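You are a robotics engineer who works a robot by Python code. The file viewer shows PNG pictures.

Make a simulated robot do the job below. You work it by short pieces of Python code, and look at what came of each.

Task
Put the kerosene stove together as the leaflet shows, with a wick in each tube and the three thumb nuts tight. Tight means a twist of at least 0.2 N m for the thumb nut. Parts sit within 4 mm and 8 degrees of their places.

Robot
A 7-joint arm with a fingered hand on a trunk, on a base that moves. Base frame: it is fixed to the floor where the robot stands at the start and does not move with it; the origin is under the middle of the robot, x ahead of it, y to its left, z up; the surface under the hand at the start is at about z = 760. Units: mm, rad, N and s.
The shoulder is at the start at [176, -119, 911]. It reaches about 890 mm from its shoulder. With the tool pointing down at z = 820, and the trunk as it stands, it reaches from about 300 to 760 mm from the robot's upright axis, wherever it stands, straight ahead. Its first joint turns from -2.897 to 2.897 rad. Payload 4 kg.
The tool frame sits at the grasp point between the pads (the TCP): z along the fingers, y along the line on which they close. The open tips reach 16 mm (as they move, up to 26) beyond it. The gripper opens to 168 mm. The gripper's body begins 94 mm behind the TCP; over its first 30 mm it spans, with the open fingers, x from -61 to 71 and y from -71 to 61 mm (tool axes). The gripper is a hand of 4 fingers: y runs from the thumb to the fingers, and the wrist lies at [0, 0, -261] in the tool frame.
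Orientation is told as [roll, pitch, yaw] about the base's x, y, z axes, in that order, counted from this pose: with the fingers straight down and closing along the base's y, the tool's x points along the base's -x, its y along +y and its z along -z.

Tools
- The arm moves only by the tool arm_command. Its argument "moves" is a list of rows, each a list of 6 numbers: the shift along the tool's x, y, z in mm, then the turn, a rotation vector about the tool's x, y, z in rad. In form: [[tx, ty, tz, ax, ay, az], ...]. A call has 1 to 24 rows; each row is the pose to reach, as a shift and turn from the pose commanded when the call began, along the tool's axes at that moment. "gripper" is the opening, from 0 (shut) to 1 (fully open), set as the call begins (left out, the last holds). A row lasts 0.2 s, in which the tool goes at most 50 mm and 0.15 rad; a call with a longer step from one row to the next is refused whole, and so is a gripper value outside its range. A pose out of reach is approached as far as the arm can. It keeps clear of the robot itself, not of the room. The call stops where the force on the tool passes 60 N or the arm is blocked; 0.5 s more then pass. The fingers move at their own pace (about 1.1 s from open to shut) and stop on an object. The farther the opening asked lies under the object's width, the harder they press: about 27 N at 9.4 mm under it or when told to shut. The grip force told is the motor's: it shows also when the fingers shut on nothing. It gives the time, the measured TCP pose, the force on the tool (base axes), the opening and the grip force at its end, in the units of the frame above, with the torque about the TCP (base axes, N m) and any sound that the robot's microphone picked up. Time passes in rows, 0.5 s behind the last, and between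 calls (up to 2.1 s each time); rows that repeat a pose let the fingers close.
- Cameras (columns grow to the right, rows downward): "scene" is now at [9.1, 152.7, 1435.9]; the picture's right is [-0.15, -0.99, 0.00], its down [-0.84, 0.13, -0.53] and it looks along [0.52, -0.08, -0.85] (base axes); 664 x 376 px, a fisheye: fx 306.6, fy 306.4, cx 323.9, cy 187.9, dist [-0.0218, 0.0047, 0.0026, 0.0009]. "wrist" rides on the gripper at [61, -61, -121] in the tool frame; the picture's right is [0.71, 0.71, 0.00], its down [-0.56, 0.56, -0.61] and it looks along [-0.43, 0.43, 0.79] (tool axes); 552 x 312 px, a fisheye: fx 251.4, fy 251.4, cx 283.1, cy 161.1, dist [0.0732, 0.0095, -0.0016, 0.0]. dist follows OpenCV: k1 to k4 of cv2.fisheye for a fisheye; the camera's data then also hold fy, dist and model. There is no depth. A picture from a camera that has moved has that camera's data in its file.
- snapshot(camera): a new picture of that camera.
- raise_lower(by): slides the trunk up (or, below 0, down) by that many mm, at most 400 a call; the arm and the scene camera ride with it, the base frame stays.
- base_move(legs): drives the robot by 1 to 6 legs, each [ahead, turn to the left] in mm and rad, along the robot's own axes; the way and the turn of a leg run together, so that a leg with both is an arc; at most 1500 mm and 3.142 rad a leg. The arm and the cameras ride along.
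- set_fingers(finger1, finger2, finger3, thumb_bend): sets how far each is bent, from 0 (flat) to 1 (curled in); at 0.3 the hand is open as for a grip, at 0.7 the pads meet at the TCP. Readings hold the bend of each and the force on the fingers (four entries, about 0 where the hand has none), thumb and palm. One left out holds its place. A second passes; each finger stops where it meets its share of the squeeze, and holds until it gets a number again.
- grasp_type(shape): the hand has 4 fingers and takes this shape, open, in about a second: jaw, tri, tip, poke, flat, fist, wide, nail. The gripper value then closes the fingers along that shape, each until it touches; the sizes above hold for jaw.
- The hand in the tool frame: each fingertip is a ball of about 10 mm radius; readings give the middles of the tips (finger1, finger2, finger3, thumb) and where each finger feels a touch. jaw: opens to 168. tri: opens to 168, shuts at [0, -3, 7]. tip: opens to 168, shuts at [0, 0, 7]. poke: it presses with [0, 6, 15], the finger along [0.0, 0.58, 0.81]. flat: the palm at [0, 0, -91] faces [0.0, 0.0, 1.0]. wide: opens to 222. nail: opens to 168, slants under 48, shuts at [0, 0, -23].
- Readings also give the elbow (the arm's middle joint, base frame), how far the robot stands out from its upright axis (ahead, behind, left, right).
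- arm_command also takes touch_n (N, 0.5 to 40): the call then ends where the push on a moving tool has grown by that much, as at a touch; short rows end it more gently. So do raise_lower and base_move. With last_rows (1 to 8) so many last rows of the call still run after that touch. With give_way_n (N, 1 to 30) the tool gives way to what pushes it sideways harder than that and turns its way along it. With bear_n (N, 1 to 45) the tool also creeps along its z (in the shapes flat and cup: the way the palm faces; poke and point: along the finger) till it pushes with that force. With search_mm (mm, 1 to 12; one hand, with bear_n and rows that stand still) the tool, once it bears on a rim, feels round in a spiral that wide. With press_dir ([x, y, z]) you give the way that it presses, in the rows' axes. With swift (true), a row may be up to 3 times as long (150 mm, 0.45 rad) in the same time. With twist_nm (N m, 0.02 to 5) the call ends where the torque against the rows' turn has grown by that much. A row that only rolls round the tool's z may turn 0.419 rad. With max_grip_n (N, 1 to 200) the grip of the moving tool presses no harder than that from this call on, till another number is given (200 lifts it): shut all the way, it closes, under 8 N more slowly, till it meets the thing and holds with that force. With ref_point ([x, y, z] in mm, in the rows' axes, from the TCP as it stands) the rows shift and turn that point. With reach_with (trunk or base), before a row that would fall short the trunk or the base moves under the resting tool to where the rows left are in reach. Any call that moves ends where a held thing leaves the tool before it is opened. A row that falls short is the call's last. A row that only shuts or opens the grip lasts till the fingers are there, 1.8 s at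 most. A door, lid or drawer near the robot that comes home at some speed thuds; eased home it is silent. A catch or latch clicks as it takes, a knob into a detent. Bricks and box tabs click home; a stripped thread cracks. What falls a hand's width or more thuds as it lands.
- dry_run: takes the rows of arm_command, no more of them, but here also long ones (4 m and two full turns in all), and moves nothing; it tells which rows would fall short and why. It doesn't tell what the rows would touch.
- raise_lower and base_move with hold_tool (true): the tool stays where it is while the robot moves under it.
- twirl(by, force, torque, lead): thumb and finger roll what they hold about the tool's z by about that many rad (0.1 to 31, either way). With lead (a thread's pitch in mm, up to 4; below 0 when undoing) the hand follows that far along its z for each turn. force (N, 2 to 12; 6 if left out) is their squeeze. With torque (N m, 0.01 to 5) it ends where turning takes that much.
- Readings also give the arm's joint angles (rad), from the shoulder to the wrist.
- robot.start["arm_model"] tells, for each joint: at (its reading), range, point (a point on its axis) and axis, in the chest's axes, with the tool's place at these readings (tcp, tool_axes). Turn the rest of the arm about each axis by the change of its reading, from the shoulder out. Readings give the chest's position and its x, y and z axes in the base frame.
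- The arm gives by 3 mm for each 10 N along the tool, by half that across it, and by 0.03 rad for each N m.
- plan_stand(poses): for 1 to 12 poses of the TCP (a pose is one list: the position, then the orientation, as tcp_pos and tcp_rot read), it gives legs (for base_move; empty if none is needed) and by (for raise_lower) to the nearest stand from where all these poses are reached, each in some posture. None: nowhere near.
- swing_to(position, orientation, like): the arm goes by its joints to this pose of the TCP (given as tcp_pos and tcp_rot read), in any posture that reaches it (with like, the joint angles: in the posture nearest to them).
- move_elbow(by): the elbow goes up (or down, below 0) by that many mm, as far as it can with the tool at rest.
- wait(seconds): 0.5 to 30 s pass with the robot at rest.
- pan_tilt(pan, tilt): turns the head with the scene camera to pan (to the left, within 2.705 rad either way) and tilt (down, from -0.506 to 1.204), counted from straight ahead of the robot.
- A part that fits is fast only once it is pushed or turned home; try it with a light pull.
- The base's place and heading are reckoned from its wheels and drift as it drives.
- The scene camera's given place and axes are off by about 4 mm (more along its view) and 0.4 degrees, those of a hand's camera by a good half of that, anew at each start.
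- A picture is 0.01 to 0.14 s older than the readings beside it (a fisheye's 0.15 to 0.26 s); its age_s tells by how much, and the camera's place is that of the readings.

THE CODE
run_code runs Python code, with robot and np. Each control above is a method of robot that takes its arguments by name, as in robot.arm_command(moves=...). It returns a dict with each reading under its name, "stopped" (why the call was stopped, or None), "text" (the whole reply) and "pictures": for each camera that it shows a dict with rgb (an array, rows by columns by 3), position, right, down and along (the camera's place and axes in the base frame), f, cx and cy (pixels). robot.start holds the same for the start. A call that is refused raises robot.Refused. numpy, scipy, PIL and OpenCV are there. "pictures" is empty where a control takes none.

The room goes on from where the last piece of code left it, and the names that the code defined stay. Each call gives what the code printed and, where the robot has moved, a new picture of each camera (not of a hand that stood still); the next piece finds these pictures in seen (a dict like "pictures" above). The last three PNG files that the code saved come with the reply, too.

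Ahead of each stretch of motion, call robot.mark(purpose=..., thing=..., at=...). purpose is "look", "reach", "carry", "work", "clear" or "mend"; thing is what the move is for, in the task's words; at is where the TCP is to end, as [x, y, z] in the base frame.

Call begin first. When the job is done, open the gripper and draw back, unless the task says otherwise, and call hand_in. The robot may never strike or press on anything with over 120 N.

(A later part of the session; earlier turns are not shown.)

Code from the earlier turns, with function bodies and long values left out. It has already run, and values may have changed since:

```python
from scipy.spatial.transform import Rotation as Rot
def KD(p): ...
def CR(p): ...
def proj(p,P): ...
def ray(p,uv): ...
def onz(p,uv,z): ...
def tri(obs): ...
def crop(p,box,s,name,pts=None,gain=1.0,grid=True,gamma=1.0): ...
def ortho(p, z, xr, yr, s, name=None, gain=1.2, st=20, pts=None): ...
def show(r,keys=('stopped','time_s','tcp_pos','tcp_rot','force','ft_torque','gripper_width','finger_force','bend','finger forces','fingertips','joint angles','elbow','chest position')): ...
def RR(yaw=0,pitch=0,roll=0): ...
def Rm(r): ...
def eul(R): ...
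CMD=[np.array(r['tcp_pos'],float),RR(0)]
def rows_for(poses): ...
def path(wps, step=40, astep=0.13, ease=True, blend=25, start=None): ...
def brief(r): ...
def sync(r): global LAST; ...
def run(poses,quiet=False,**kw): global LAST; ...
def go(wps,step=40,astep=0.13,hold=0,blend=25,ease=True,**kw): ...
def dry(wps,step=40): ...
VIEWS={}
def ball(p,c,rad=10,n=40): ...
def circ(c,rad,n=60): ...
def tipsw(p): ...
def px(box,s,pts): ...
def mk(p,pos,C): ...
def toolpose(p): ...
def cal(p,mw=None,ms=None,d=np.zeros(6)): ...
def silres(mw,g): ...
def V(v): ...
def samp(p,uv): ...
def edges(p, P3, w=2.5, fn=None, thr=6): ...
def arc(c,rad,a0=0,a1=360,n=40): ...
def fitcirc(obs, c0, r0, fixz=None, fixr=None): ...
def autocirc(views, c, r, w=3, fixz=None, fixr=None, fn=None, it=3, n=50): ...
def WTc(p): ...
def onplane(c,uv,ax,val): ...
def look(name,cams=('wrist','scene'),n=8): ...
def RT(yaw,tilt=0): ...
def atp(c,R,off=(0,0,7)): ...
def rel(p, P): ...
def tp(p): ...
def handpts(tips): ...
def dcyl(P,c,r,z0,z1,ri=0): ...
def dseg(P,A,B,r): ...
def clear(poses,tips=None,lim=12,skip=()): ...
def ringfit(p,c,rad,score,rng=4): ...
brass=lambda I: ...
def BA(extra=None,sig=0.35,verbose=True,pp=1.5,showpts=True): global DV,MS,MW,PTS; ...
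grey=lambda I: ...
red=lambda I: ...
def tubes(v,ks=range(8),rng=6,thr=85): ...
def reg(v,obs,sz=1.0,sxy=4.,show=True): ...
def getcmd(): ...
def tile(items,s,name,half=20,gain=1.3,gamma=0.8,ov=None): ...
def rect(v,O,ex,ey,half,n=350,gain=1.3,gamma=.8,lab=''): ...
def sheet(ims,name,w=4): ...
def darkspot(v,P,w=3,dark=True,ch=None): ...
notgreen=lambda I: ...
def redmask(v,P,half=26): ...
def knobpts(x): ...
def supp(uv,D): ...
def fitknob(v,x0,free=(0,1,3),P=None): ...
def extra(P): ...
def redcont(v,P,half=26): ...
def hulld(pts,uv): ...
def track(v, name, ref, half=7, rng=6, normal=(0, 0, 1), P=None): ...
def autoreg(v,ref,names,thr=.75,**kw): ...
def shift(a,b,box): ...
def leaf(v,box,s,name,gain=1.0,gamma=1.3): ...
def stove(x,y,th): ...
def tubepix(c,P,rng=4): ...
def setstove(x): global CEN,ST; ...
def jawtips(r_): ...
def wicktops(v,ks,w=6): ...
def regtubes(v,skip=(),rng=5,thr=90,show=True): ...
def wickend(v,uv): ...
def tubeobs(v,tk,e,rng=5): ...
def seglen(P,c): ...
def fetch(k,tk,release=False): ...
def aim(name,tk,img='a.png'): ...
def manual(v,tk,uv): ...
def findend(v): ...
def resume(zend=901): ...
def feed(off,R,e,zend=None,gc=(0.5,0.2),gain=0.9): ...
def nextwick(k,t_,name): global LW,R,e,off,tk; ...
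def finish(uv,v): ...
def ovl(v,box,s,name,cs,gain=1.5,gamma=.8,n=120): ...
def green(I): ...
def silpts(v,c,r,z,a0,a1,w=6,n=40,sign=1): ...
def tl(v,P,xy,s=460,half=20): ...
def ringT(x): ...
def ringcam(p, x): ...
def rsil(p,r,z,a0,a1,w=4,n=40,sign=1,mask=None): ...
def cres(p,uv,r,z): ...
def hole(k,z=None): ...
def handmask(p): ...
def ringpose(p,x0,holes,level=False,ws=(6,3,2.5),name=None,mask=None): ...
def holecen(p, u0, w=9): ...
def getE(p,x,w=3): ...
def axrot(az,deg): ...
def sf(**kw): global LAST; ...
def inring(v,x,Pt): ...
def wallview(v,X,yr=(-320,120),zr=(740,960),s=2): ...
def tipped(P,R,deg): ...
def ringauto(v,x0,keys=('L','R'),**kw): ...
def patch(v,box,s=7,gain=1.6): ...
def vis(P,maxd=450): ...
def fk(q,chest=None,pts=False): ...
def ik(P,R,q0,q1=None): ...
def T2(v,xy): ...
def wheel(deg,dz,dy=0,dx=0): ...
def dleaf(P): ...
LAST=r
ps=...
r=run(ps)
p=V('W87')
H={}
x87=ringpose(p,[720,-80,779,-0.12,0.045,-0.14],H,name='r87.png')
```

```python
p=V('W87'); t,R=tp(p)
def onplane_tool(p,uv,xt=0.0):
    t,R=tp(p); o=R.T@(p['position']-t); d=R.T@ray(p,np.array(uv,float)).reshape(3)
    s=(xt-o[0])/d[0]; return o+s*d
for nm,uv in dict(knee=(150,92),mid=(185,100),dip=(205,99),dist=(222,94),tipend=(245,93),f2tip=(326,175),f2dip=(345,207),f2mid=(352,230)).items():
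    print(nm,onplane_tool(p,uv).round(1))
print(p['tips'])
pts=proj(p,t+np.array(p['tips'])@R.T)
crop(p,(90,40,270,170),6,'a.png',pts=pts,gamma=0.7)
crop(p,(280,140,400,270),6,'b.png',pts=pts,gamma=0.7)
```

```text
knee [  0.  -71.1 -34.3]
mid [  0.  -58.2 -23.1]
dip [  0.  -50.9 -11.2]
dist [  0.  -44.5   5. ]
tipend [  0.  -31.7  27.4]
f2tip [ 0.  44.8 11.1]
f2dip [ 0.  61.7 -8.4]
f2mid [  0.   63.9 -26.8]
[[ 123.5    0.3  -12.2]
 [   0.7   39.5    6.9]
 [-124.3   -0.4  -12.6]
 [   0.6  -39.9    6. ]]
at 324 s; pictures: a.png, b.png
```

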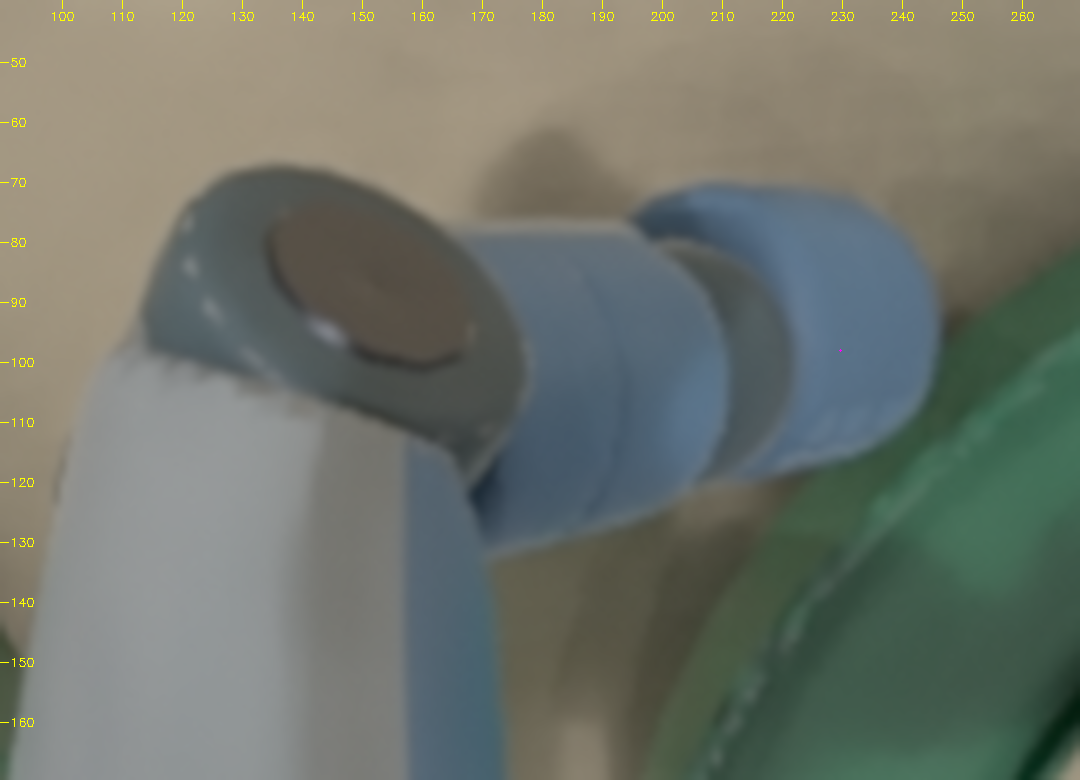

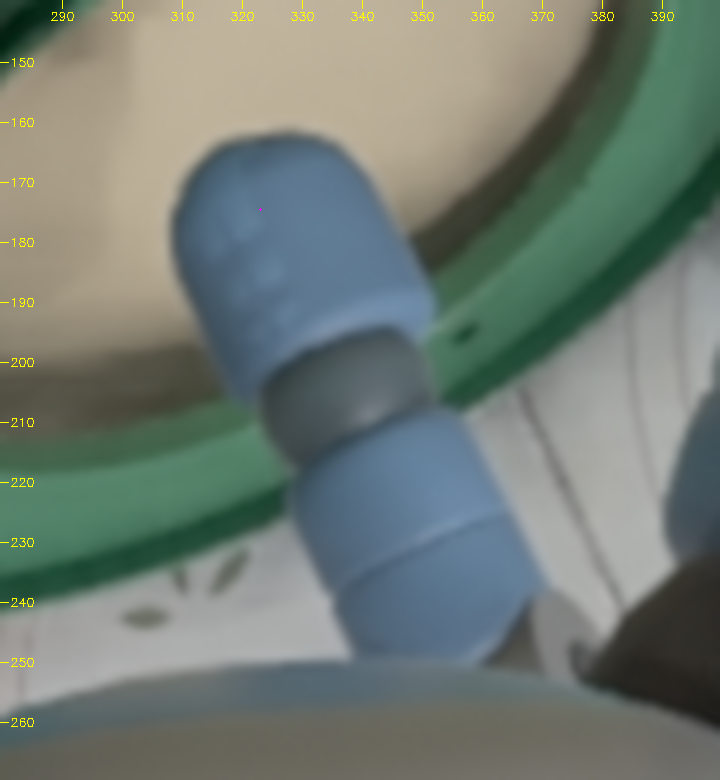

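```python
def bandgrip(x,azw,tau=13,zmid=-0.75,rmid=98.6):
    tr,Rr=ringT(x); a=np.radians(azw)-x[5]; er=Rr@np.array([np.cos(a),np.sin(a),0]); ez=Rr[:,2]; T=np.radians(tau)
    y=-er*np.cos(T)-ez*np.sin(T); z=er*np.sin(T)-ez*np.cos(T); R=np.c_[np.cross(y,z),y,z]
    return tr+er*rmid+ez*zmid-6.5*z,R,ez
for azw in (190,200,210):
    P,R,ez=bandgrip(x87,azw); w=P-261*R[:,2]
    print(azw,P.round(1),np.degrees(eul(R)).round(1),'wrist',w.round(),np.hypot(w[0]+31,w[1]).round(),'tips',(P+np.array(LAST['fingertips'])@R.T).round(0).tolist())
    print(dry([(P+25*ez,R),(P,R)]))
    try: print(np.round(ik(P,R,np.array(LAST['joint angles'])),2))
    except Exception as e: print(e)
```

```text
190 [623.5 -96.6 792.2] [-16.2  -6.7 -79.8] wrist [ 690.  -55. 1041.] 723.0 tips [[605.0, 26.0, 789.0], [659.0, -92.0, 775.0], [648.0, -216.0, 819.0], [584.0, -102.0, 797.0]]
every row is in reach
fingertips at the last pose, as now bent (base frame): [[604.0, 26.0, 789.0], [658.0, -93.0, 775.0], [648.0, -216.0, 819.0], [583.0, -103.0, 797.0]]
[ 0.26 -0.33  1.    0.99  0.78  1.37 -0.83]
200 [ 627.9 -112.8  794.1] [-17.4  -6.  -69.8] wrist [ 692.  -61. 1042.] 726.0 tips [[589.0, 5.0, 793.0], [662.0, -102.0, 776.0], [673.0, -226.0, 819.0], [590.0, -125.0, 800.0]]
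would fall short: row 1 (row 1: the arm can't take that pose from this posture; short by 3.0 mm and 0.035 rad; another posture of the arm reaches the last pose; with reach_with the robot looks for a place from which the rows are in reach)
fingertips at the last pose, as now bent (base frame): [[588.0, 5.0, 792.0], [661.0, -103.0, 776.0], [673.0, -226.0, 819.0], [590.0, -126.0, 799.0]]
[ 0.25 -0.33  1.05  0.91  0.97  1.36 -1.2 ]
210 [ 635.1 -128.1  795.7] [-18.3  -5.2 -59.8] wrist [ 695.  -67. 1042.] 729.0 tips [[576.0, -19.0, 796.0], [666.0, -111.0, 777.0], [700.0, -232.0, 819.0], [600.0, -147.0, 803.0]]
would fall short: row 1, 2 (row 1: the arm can't take that pose from this posture; short by 6.0 mm and 0.07 rad; another posture of the arm reaches the last pose; with reach_with the robot looks for a place from which the rows are in reach)
fingertips at the last pose, as now bent (base frame): [[575.0, -19.0, 796.0], [666.0, -112.0, 777.0], [700.0, -232.0, 819.0], [600.0, -148.0, 802.0]]
[ 0.24 -0.31  1.06  0.88  1.03  1.32 -1.43]
at 324 s; pictures: scene, wrist
```

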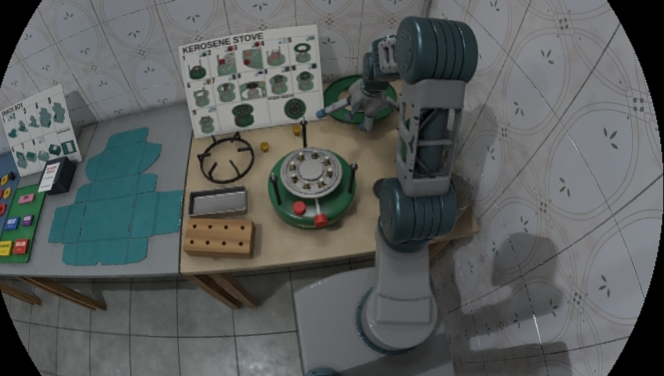

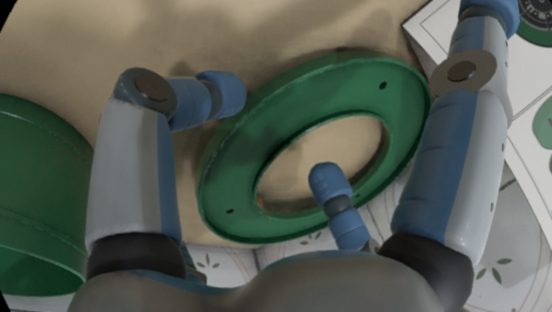

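```python
P,R,ez=bandgrip(x87,190)
ps=path([(P+18*ez,R)],step=25,astep=0.09)
print(len(ps),clear(ps))
print(robot.dry_run(moves=rows_for(ps))['text'][:300])
robot.mark(purpose='reach',thing='top ring',at=P.round().tolist())
r=run(ps+[ps[-1]])
look('88')
x88=ringauto('W88',x87,keys=('L','R'),name='r88.png')
print(inring('W88',x88,LAST['fingertips']))
```

```text
10 {}
every row is in reach
fingertips at the last pose, as now bent (base frame): [[605.0, 29.0, 807.0], [659.0, -90.0, 793.0], [649.0, -214.0, 837.0], [584.0, -101.0, 815.0]]
t=326.7 stop=None pos=[622.6, -93.3, 809.9] rot=[-15.9  -6.4 -79.8] F=[-0.4, 0.8, 0.9] T=[0.03, 0.0, 0.01] w=60.7 gf=0.1 ff=[0.1, 0.4, 0.0, 0.0, 0.0, 0.0] | touch=[None, [-0.5, 32.7, 12.6], None, None] | joints allow a turn about the tool's z of=[0.0, -0.175] | stops so far=1, the hardest at 73 N
   cmd-meas [ 1.56 -1.07  0.14] q [0.152, -0.218, 0.99, 0.948, 0.951, 1.398, -1.021] elbow [432.4, -5.8, 1117.0] chest z 1003.4
88 cmd [624.16 -94.37 810.04] read [622.6 -93.3 809.9] cam [621.03 -93.81 809.68] [-16.    -6.46 -79.91]
ring [720.71 -83.72 780.98] [-6.64  0.92 -7.23] n [31, 3, 18, 3] med 0.38 holes {}
Traceback (most recent call last):
  File "code165", line 8, in <module>
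    x88=ringauto('W88',x87,keys=('L','R'),name='r88.png')
  File "code133", line 8, in ringauto
    return ringpose(p,x,H,**kw)
ValueError: Residuals are not finite in the initial point.
at 327 s; pictures: scene, wrist
```

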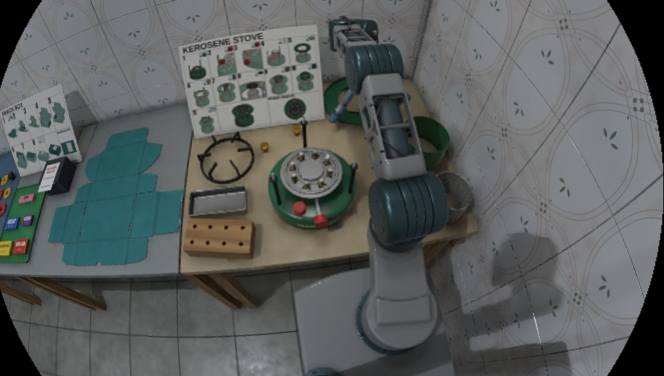

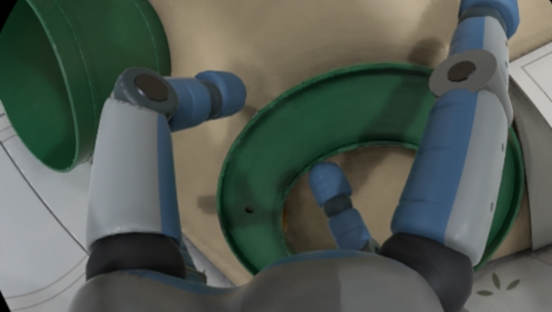

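```python
p=V('W88')
uR=holecen(p,(249,209.5),7); print(uR)
x88=ringpose(p,x87,{'R':uR},name='r88.png')
print(inring('W88',x88,LAST['fingertips']), inring('W88',x88,[[-0.5,32.7,12.6]]))
print('by x87',inring('W88',x87,LAST['fingertips']), inring('W88',x87,[[-0.5,32.7,12.6]]))
print(robot.start['arm_model'])
```

```text
[248.55 209.08]
ring [720.6  -83.08 780.81] [-6.91  1.53 -7.96] n [33, 2, 19, 3] med 0.24 holes {'R': [-0.32, 0.0]}
[[160.5 145.6  36.7]
 [ 64.2 194.3   9.1]
 [156.  248.6  36.9]
 [141.4 196.3  26.8]] [[ 72.3 195.5   4.9]]
by x87 [[157.8 145.1  35.5]
 [ 62.9 195.8   7.9]
 [157.4 248.8  35.1]
 [140.3 196.6  24.9]] [[ 71.  196.7   3.7]]
{'at': [0.79587, -0.82502, -0.18134, 1.43134, 0.00035, 1.89159, -1.542], 'range': [[-2.86234, 2.86234], [-2.35619, 2.35619], [-1.46608, 2.05949], [0.03491, 2.56563], [-1.46608, 1.46608], [-2.00713, 2.00713], [-3.00197, 3.00197]], 'point': [[60.0, 0.0, -159.7], [176.1, -118.6, -79.7], [176.1, -118.6, 0.1], [164.2, -118.9, 264.5], [353.5, -113.4, 365.3], [424.6, -111.3, 388.9], [424.6, -111.3, 318.9]], 'axis': [[0.0, 0.0, -1.0], [0.0, 0.0, -1.0], [-0.0292, 0.9996, 0.0], [-0.0292, 0.9996, 0.0], [0.3151, 0.0092, -0.949], [-0.0289, 0.9996, 0.0001], [0.0, 0.0001, -1.0]], 'slides': [False, False, False, False, False, False, False], 'tcp': [424.6, -111.3, 128.1], 'tool_axes': [[-1.0, -0.0001, 0.0], [-0.0001, 1.0, 0.0001], [0.0, 0.0001, -1.0]]}
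at 327 s; pictures: r88.png
```

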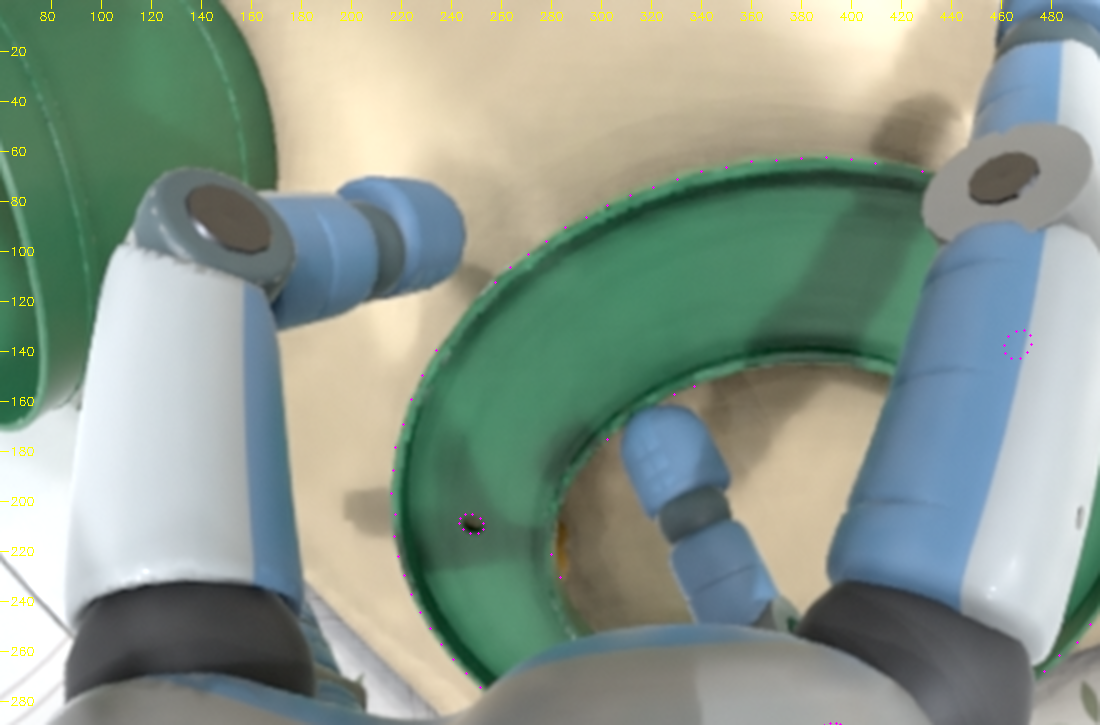

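```python
tr,Rr=ringT(x88); a=np.radians(195.5); er=Rr@np.array([np.cos(a),np.sin(a),0]); ez=Rr[:,2]
c0=CMD[0].copy(); Rg=CMD[1]
P1=c0-4*er-1*ez; P2=c0-4*er-18.0*ez
ps=[(P1,Rg),(P1-6*ez,Rg),(P1-12*ez,Rg),(P1-15.5*ez,Rg),(P2,Rg)]
print(robot.dry_run(moves=rows_for(ps))['text'][:400])
r=run(ps,touch_n=6)
look('89')
p=V('W89'); x89=ringpose(p,x88,{},name='r89.png'); uR=holecen(p,proj(ringcam(p,x89),hole('R')),8); x89=ringpose(p,x89,{'R':uR},name='r89.png')
print(inring('W89',x89,LAST['fingertips']),inring('W89',x88,LAST['fingertips']))
```

```text
would fall short: row 1 (row 1: the arm can't take that pose from this posture; short by 5.0 mm and 0.0 rad; another posture of the arm reaches the last pose; with reach_with the robot looks for a place from which the rows are in reach)
fingertips at the last pose, as now bent (base frame): [[609.0, 27.0, 789.0], [663.0, -92.0, 774.0], [652.0, -215.0, 819.0], [587.0, -103.0, 796.0]]
t=327.0 stop=None pos=[622.6, -93.3, 809.8] rot=[-15.9  -6.5 -79.8] F=[-0.1, 0.6, 0.2] T=[-0.01, 0.0, -0.01] w=60.7 gf=0.0 ff=[0.1, 0.4, 0.0, 0.0, 0.0, 0.1] | touch=[None, [-0.5, 32.8, 13.1], None, None] | out of reach, approached as far as the arm can=row 1 (row 1: the arm can't take that pose from this posture; short by 5.0 mm and 0.0 rad) | joints allow a turn about the tool's z of=[4.189, -2.094] | stops so far=1, the hardest at 73 N
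   cmd-meas [  5.04  -2.72 -17.79] q [0.15, -0.218, 0.99, 0.949, 0.951, 1.398, -1.019] elbow [432.4, -5.8, 1117.0] chest z 1003.4
89 cmd [627.64 -96.02 792.01] read [622.6 -93.3 809.8] cam [620.94 -93.77 809.62] [-16.01  -6.5  -79.89]
ring [721.11 -83.63 780.79] [-6.51  0.82 -7.96] n [31, 3, 18, 4] med 0.25 holes {}
ring [721.11 -83.61 780.78] [-6.54  0.76 -7.69] n [31, 3, 18, 4] med 0.24 holes {'R': [-0.55, 0.0]}
[[161.2 145.2  37.5]
 [ 64.6 193.5  10. ]
 [155.3 248.2  38.9]
 [141.6 195.8  28.8]] [[160.6 145.6  36.6]
 [ 64.3 194.3   9. ]
 [155.9 248.6  36.9]
 [141.5 196.3  26.8]]
at 327 s; pictures: scene, wrist, r89.png
```

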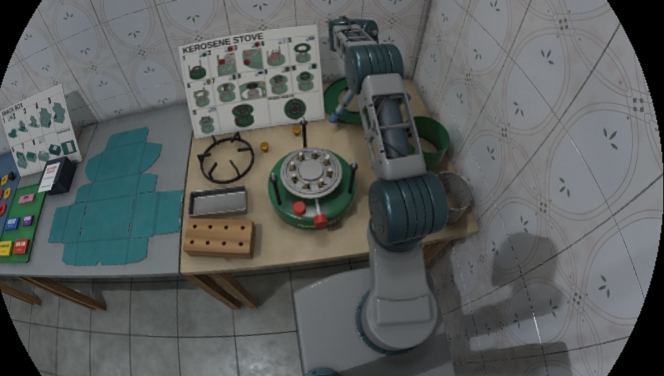

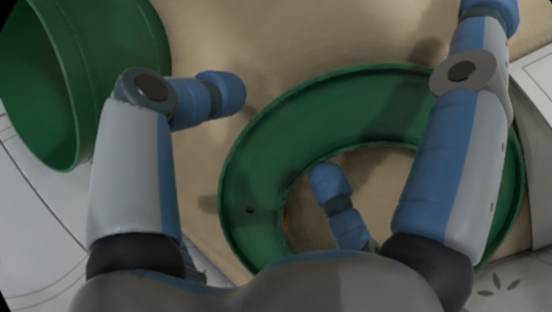

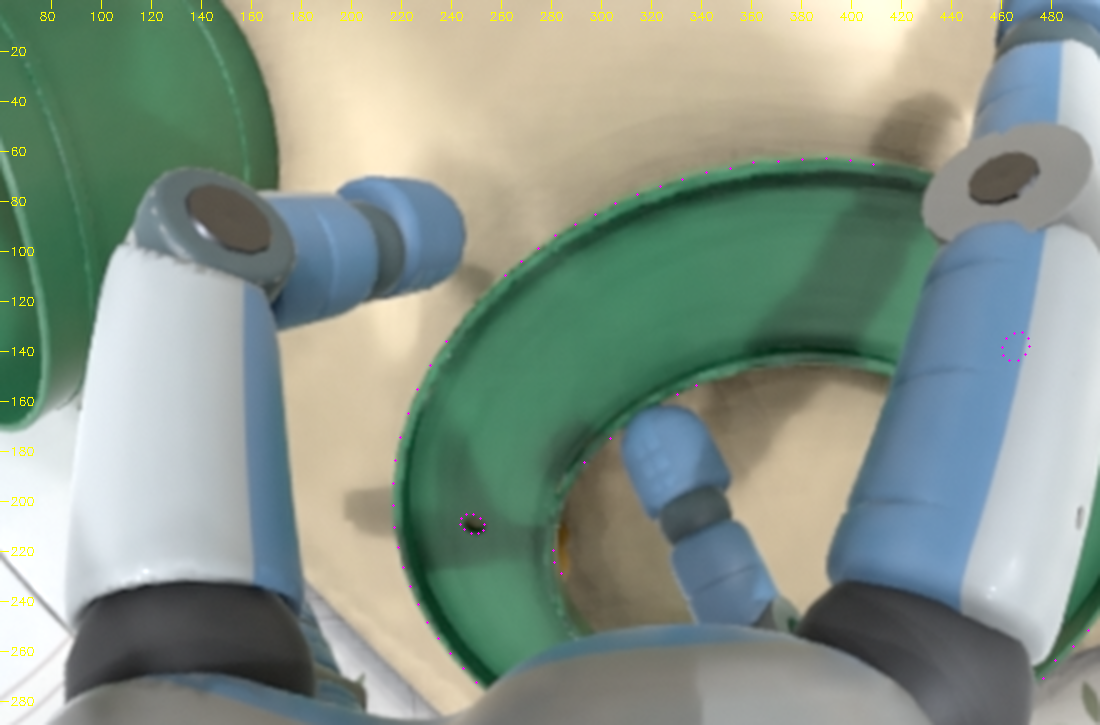

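```python
CMD[1]=Rg; CMD[0]=getcmd(); print(CMD[0], c0)
for dt in (0.7,1.2,2.0):
    Rn=Rg@Rot.from_rotvec([np.radians(dt),0,0]).as_matrix()
    if (Rn[:,1]@ez)<(Rg[:,1]@ez): Rn=Rg@Rot.from_rotvec([-np.radians(dt),0,0]).as_matrix()
    P1=c0-3.5*er-2*ez; P2=c0-3.8*er-18.3*ez
    ps=[(P1,Rn),(P1-6*ez,Rn),(P1-11*ez,Rn),(P2,Rn)]
    print(dt,np.degrees(eul(Rn)).round(1),robot.dry_run(moves=rows_for(ps))['text'][:400])
```

```text
[622.8  -93.68 809.65] [624.16 -94.37 810.04]
0.7 [-15.5  -6.7 -79.8] every row is in reach
fingertips at the last pose, as now bent (base frame): [[608.0, 27.0, 789.0], [664.0, -92.0, 775.0], [652.0, -215.0, 819.0], [587.0, -103.0, 795.0]]
1.2 [-15.   -6.7 -79.8] every row is in reach
fingertips at the last pose, as now bent (base frame): [[608.0, 27.0, 789.0], [664.0, -91.0, 775.0], [652.0, -215.0, 819.0], [587.0, -103.0, 795.0]]
2.0 [-14.2  -6.7 -79.8] every row is in reach
fingertips at the last pose, as now bent (base frame): [[608.0, 27.0, 789.0], [664.0, -91.0, 775.0], [652.0, -215.0, 819.0], [587.0, -103.0, 795.0]]
at 327 s; pictures: scene, wrist
```

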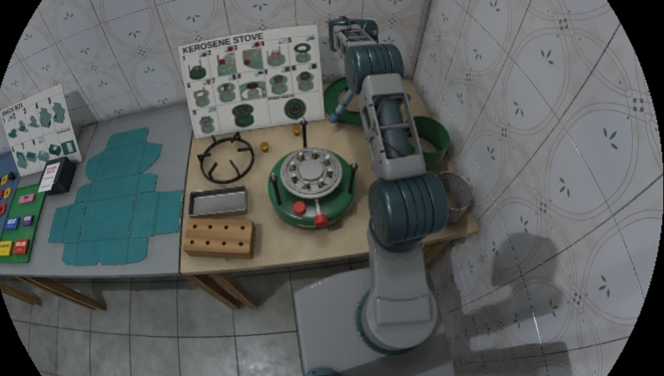

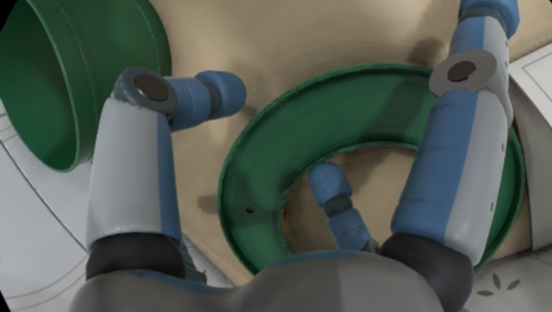

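```python
def safe(ps):
    for i in range(0,1):
        t=robot.dry_run(moves=rows_for(ps[:24]))['text']
        if not t.startswith('every row'): print('DRY:',t[:400]); return False
    return True
Rn=Rg@Rot.from_rotvec([np.radians(.7),0,0]).as_matrix()
if (Rn[:,1]@ez)<(Rg[:,1]@ez): Rn=Rg@Rot.from_rotvec([-np.radians(.7),0,0]).as_matrix()
c1=CMD[0].copy(); P1=c1-3.8*er-2*ez; P2=c1-4*er-18.3*ez
ps=[(P1,Rn),(P1-6*ez,Rn),(P1-11*ez,Rn),(P1-14.5*ez,Rn),(P2,Rn)]
if safe(ps):
    r=run(ps,touch_n=6)
    look('89')
    p=V('W89'); x89=ringpose(p,x88,{},name='r89.png'); uR=holecen(p,proj(ringcam(p,x89),hole('R')),8); x89=ringpose(p,x89,{'R':uR},name='r89.png')
    print(inring('W89',x89,LAST['fingertips']),inring('W89',x88,LAST['fingertips']))
```

```text
t=328.4 stop=None pos=[625.8, -96.4, 791.5] rot=[-15.5  -6.8 -79.8] F=[-0.1, 0.4, 0.5] T=[0.02, 0.0, 0.02] w=61.0 gf=0.0 ff=[0.0, 0.0, 0.1, 0.0, 0.1, 0.1] | joints allow a turn about the tool's z of=[4.363, -2.269] | stops so far=1, the hardest at 73 N
   cmd-meas [ 0.48  1.03 -0.18] q [-0.051, 0.08, 0.974, 1.028, 0.738, 1.323, -0.892] elbow [434.2, -0.6, 1121.9] chest z 1001.7
89 cmd [626.28 -95.37 791.32] read [625.8 -96.4 791.5] cam [625.16 -97.09 792.22] [-15.58  -6.73 -79.76]
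ring [722.07 -82.48 780.65] [-6.75  1.96 -7.96] n [32, 1, 18, 1] med 0.22 holes {}
ring [722.08 -82.33 780.61] [-6.85  1.98 -7.86] n [31, 1, 18] med 0.22 holes {'R': [-0.54, 0.01]}
[[157.3 145.3  17.5]
 [ 61.2 196.3  -8.7]
 [156.  249.8  19.5]
 [138.7 197.2   7.9]] [[156.6 144.8  18.5]
 [ 59.7 195.9  -8.3]
 [154.6 250.4  19.9]
 [137.1 197.1   8.9]]
at 328 s; pictures: scene, wrist, r89.png
```

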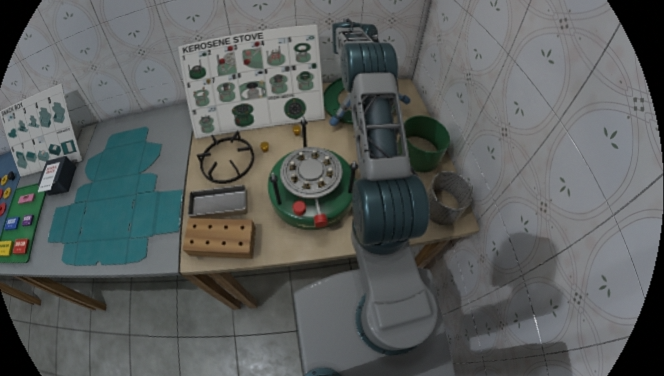

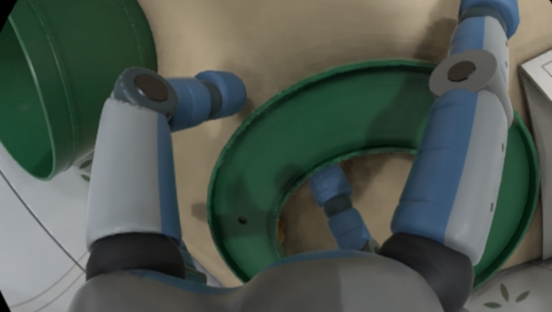

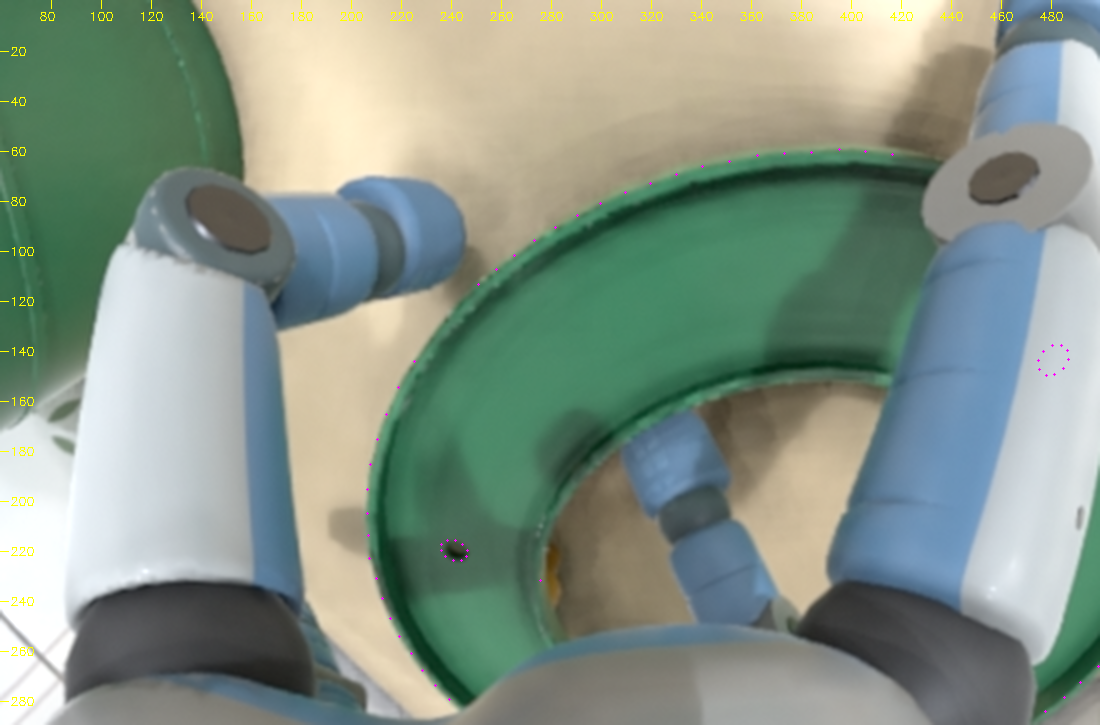

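```python
r=run([(CMD[0].copy(),CMD[1])]*5,gripper=0.0,max_grip_n=200)
print(r['fingertips'],r.get('bend'))
look('90',cams=('wrist',))
p=V('W90'); x90=ringpose(p,x89,{},name='r90.png'); uR=holecen(p,proj(ringcam(p,x90),hole('R')),8); x90=ringpose(p,x90,{'R':uR},name='r90.png')
print(inring('W90',x90,LAST['fingertips']))
```

```text
t=330.4 stop=None pos=[623.3, -96.0, 789.0] rot=[-16.2  -6.7 -79.6] F=[-2.7, 0.1, -0.6] T=[-0.04, 0.42, 0.05] w=46.9 gf=26.9 ff=[0.0, 24.7, 0.0, 0.0, 23.8, 0.1] | mean force=[-1.44, 0.02, 0.16] | touch=[None, [0.0, 27.8, -1.1], None, [0.7, -22.6, 2.9]] | joints allow a turn about the tool's z of=[4.363, -2.269] | stops so far=1, the hardest at 73 N
   cmd-meas [2.98 0.63 2.32] q [-0.038, 0.059, 0.983, 1.023, 0.759, 1.33, -0.908] elbow [436.5, 2.2, 1119.3] chest z 1001.7
[[99.6, -0.3, 4.0], [-0.3, 30.2, 6.0], [-107.1, 0.0, 1.5], [-0.1, -28.6, 4.7]] [0.25, 0.6, 0.19, 0.59]
90 cmd [626.28 -95.37 791.32] read [623.3 -96.  789. ] cam [623.18 -96.81 789.55] [-16.28  -6.61 -79.72]
ring [722.57 -82.29 781.84] [-5.94  2.97 -7.86] n [32, 2, 13, 4] med 0.25 holes {}
ring [722.62 -82.11 781.86] [-6.06  2.97 -8.53] n [31, 2, 13, 4] med 0.29 holes {'R': [-0.71, 0.01]}
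[[144.1 153.5  -4.9]
 [ 72.6 197.1 -11.3]
 [145.6 244.5   1.6]
 [129.7 197.5   2.4]]
at 330 s; pictures: scene, wrist, r90.png
```

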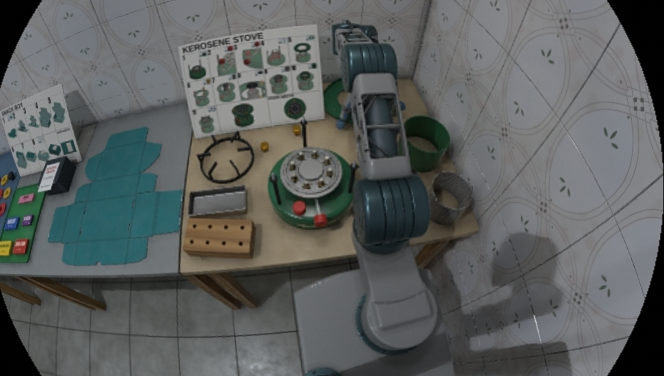

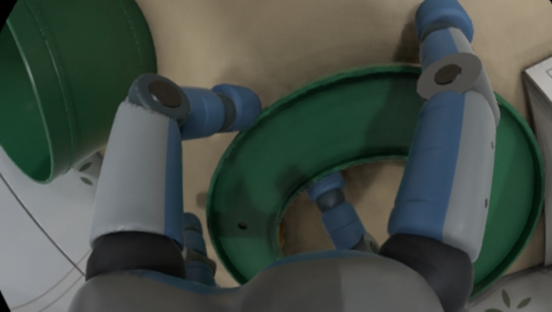

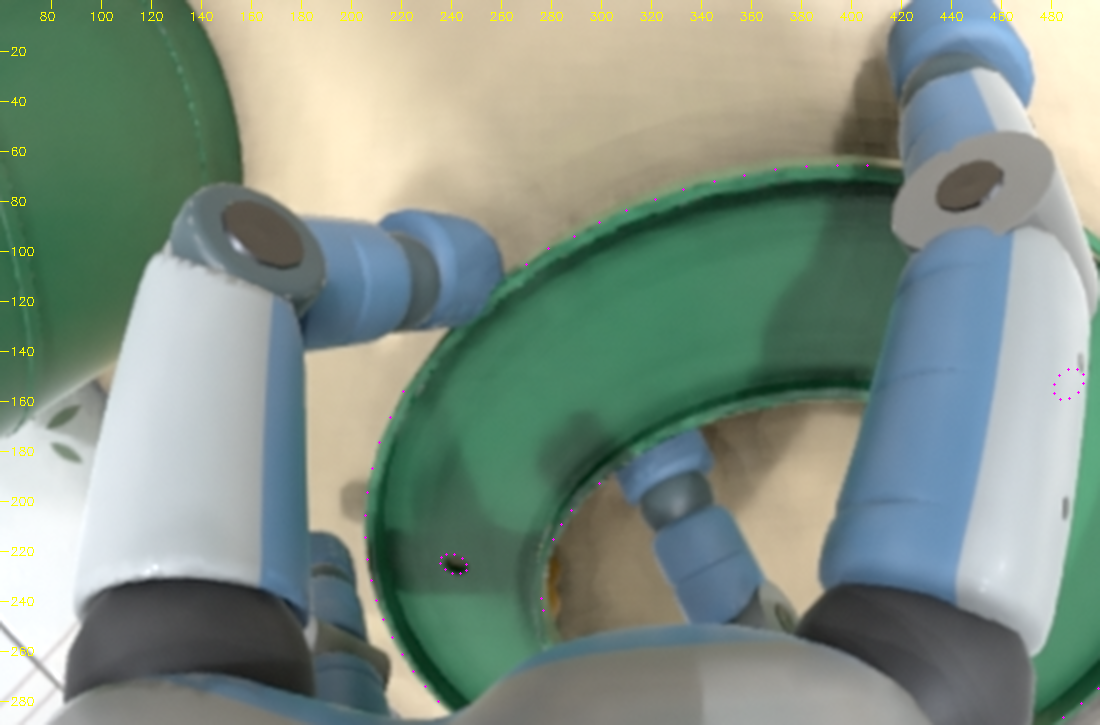

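```python
r=robot.wait(seconds=1.0); LAST=r; brief(r); print(r['fingertips'])
look('91',cams=('wrist',))
p=V('W91'); x91=ringpose(p,x90,{},name='r91.png'); uR=holecen(p,proj(ringcam(p,x91),hole('R')),8); x91=ringpose(p,x91,{'R':uR},name='r91.png')
print(inring('W91',x91,LAST['fingertips']))
```

```text
t=331.4 stop=None pos=[623.3, -96.1, 788.9] rot=[-16.3  -6.8 -79.8] F=[-2.6, -1.4, 0.4] T=[-0.03, 0.4, 0.04] w=46.4 gf=26.6 ff=[0.0, 24.5, 0.1, 0.1, 23.6, 0.1] | mean force=[-2.47, -0.04, -0.02] | touch=[None, [0.5, 28.6, -2.4], None, [0.3, -23.4, 3.0]] | stops so far=1, the hardest at 73 N
[[99.3, -0.9, 4.5], [-0.3, 30.2, 6.0], [-108.4, -0.8, -0.6], [-0.1, -28.6, 4.7]]
91 cmd [626.28 -95.37 791.32] read [623.3 -96.1 788.9] cam [623.18 -96.93 789.55] [-16.3   -6.62 -79.7 ]
ring [722.73 -82.23 782.43] [-5.99  3.1  -8.53] n [31, 2, 13, 3] med 0.23 holes {}
ring [722.78 -81.89 782.43] [-6.15  3.14 -8.82] n [32, 1, 13, 2] med 0.18 holes {'R': [-0.64, 0.0]}
[[144.4 154.2  -6.1]
 [ 72.7 197.5 -12.2]
 [147.  245.1   2.9]
 [129.9 197.9   1.4]]
at 331 s; pictures: scene, wrist, r91.png
```

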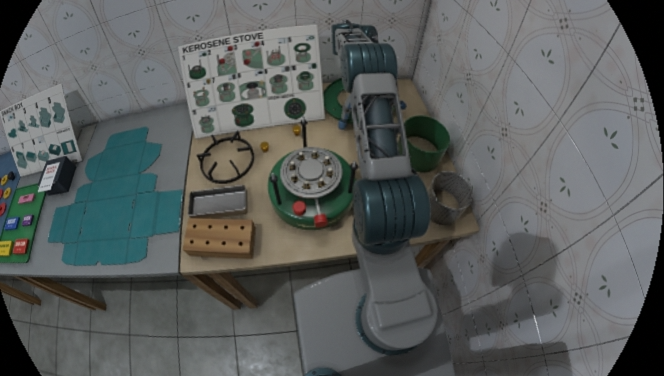

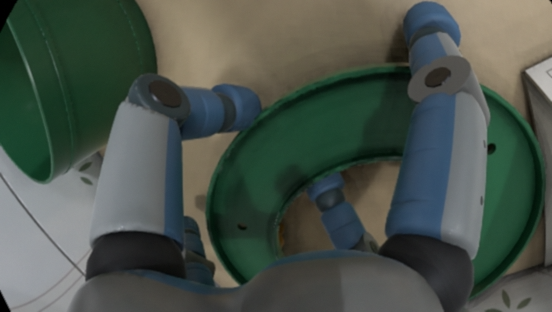

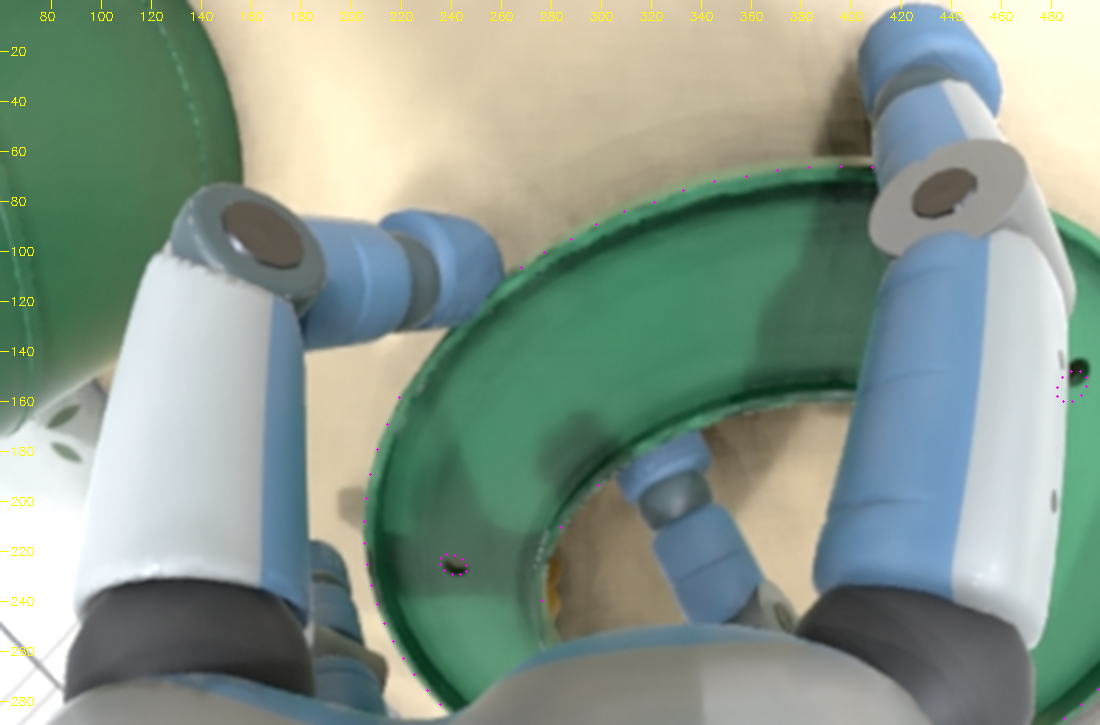

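```python
robot.mark(purpose='carry',thing='top ring',at=[305,75,945])
c1=CMD[0].copy(); Rg=CMD[1]
ps=[(c1,Rg),(c1,Rg),(c1+[-1.5,-0.5,0.5],Rg),(c1+[-3.5,-1.5,2],Rg),(c1+[-5,-2,4],Rg),(c1+[-5,-2,4],Rg),(c1+[-5,-2,4],Rg)]
if safe(ps):
    r=run(ps,max_grip_n=16); print(r['fingertips'])
    look('92',cams=('wrist',))
    p=V('W92'); x92=ringpose(p,x91+[-3,-2,5,0,0,0],{},name='r92.png')
    print(inring('W92',x92,LAST['fingertips']))
```

```text
t=333.7 stop=None pos=[622.9, -97.3, 793.9] rot=[-15.6  -6.6 -79.7] F=[1.2, -0.9, -3.8] T=[-0.05, 0.4, -0.02] w=45.5 gf=16.2 ff=[0.0, 15.4, 0.0, 0.0, 12.5, 0.0] | mean force=[-0.3, 0.03, -0.99] | touch=[None, [-0.7, 27.4, -2.0], None, [-0.3, -22.2, 3.7]] | joints allow a turn about the tool's z of=[4.363, -2.269] | stops so far=1, the hardest at 73 N
   cmd-meas [-1.62 -0.07  1.42] q [-0.07, 0.112, 0.946, 1.065, 0.714, 1.314, -0.88] elbow [432.5, -0.5, 1125.5] chest z 1001.7
[[96.7, -0.3, 4.9], [-0.3, 30.2, 6.0], [-108.4, -0.8, -0.6], [-0.1, -29.7, 5.1]]
92 cmd [621.28 -97.37 795.32] read [622.9 -97.3 793.9] cam [621.41 -98.59 795.07] [-15.65  -6.57 -79.8 ]
ring [720.95 -86.77 786.1 ] [-5.71  4.46 -8.82] n [28, 1, 11, 6] med 0.31 holes {}
[[143.6 153.7  -7.7]
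 [ 72.  195.2 -11.3]
 [144.7 244.2   4. ]
 [130.7 196.5   0.3]]
at 334 s; pictures: scene, wrist, r92.png
```

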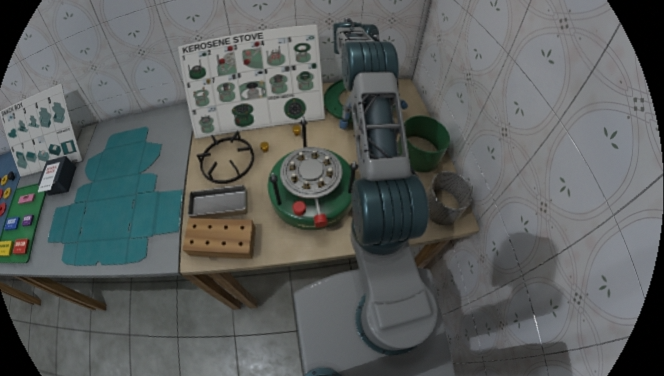

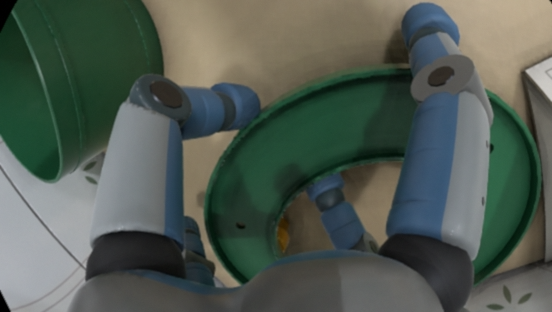

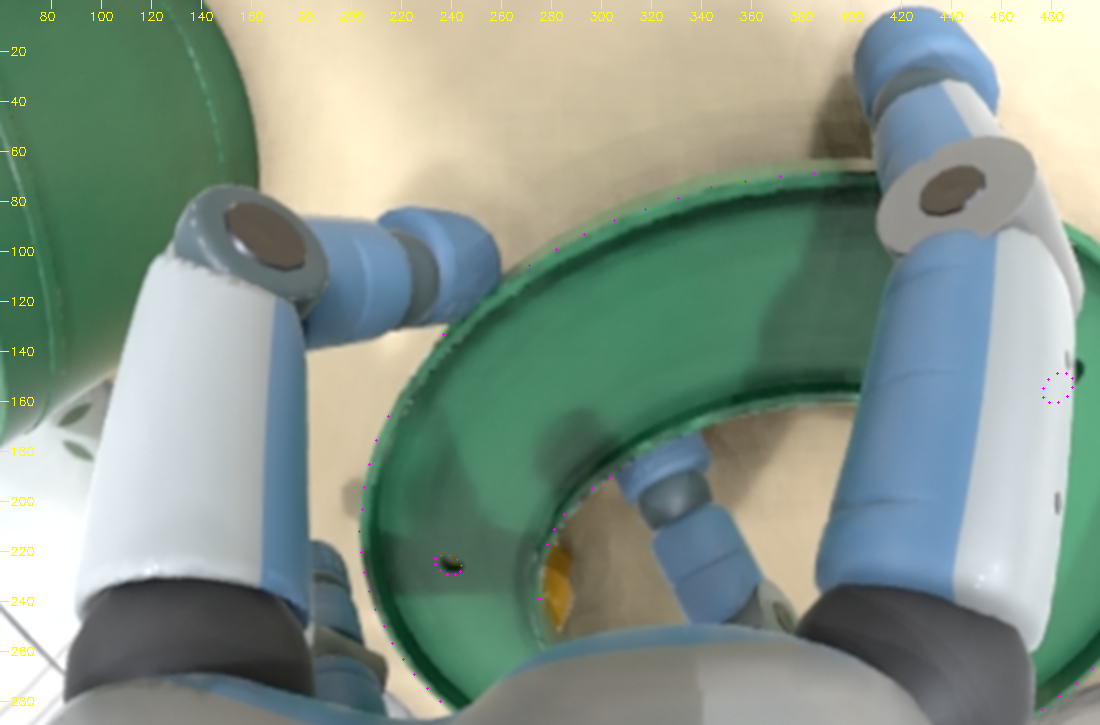

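```python
r=robot.wait(seconds=1.0); LAST=r; brief(r); print(r['fingertips'])
look('93',cams=('wrist',))
p=V('W93'); uR=holecen(p,(240,225),8); print(uR)
x93=ringpose(p,x92,{'R':uR,'L':(490,147.5)},name='r93.png')
print(inring('W93',x93,LAST['fingertips']))
crop(p,(460,120,520,180),10,'a.png',gamma=.7)
```

```text
t=334.7 stop=None pos=[623.0, -96.9, 794.4] rot=[-15.4  -6.4 -79.9] F=[-0.2, 0.6, -3.4] T=[-0.03, 0.33, 0.0] w=45.5 gf=16.0 ff=[0.1, 15.0, 0.0, 0.0, 12.7, 0.1] | mean force=[-0.24, 0.1, -3.02] | touch=[None, [0.1, 27.4, -1.5], None, [-0.6, -23.0, 4.0]] | stops so far=1, the hardest at 73 N
[[96.7, -0.3, 4.9], [-0.3, 30.2, 6.0], [-108.4, -0.8, -0.6], [-0.1, -29.7, 5.1]]
93 cmd [621.28 -97.37 795.32] read [623.  -96.9 794.4] cam [622.08 -97.55 794.39] [-15.44  -6.5  -79.79]
[240.05 224.85]
ring [721.65 -85.81 785.  ] [-5.64  4.84 -9.23] n [29, 1, 10, 6] med 0.38 holes {'R': [-1.19, 0.01], 'L': [-7.12, 7.8]}
[[143.7 154.1  -8. ]
 [ 72.  195.6 -11.2]
 [144.7 244.6   3.9]
 [130.8 196.9  -0.3]]
at 335 s; pictures: scene, wrist, r93.png, a.png
```

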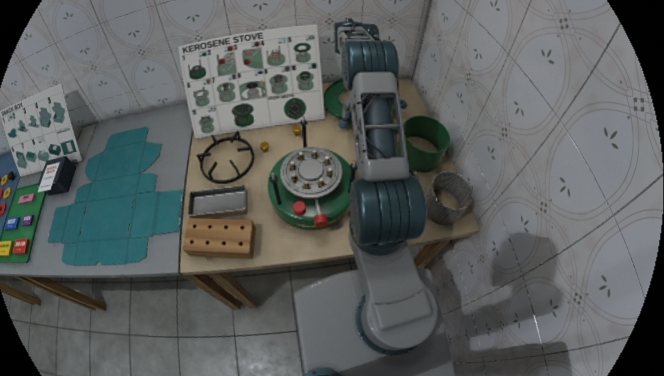

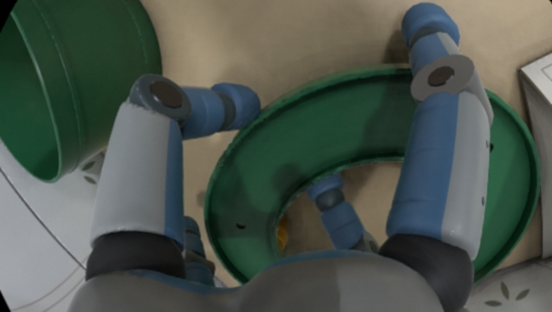

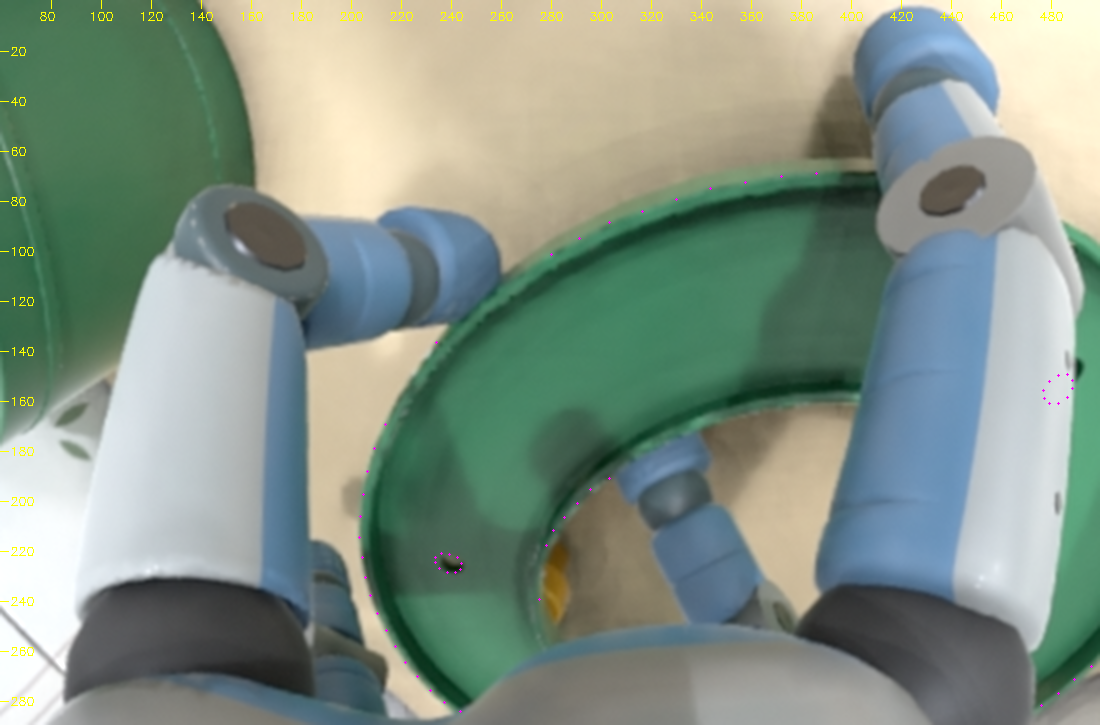

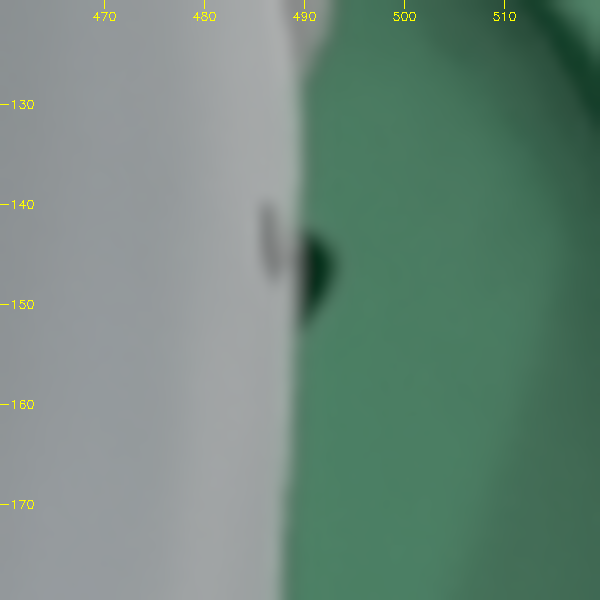

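```python
p=V('W93'); I=p['f32'] if 'f32' in p else p['rgb'].astype(np.float32)
crop(p,(440,60,552,312),4,'a.png',gamma=.6)
crop(p,(190,50,440,280),4,'b.png',gamma=.6)
```

```text
at 335 s; pictures: a.png, b.png
```

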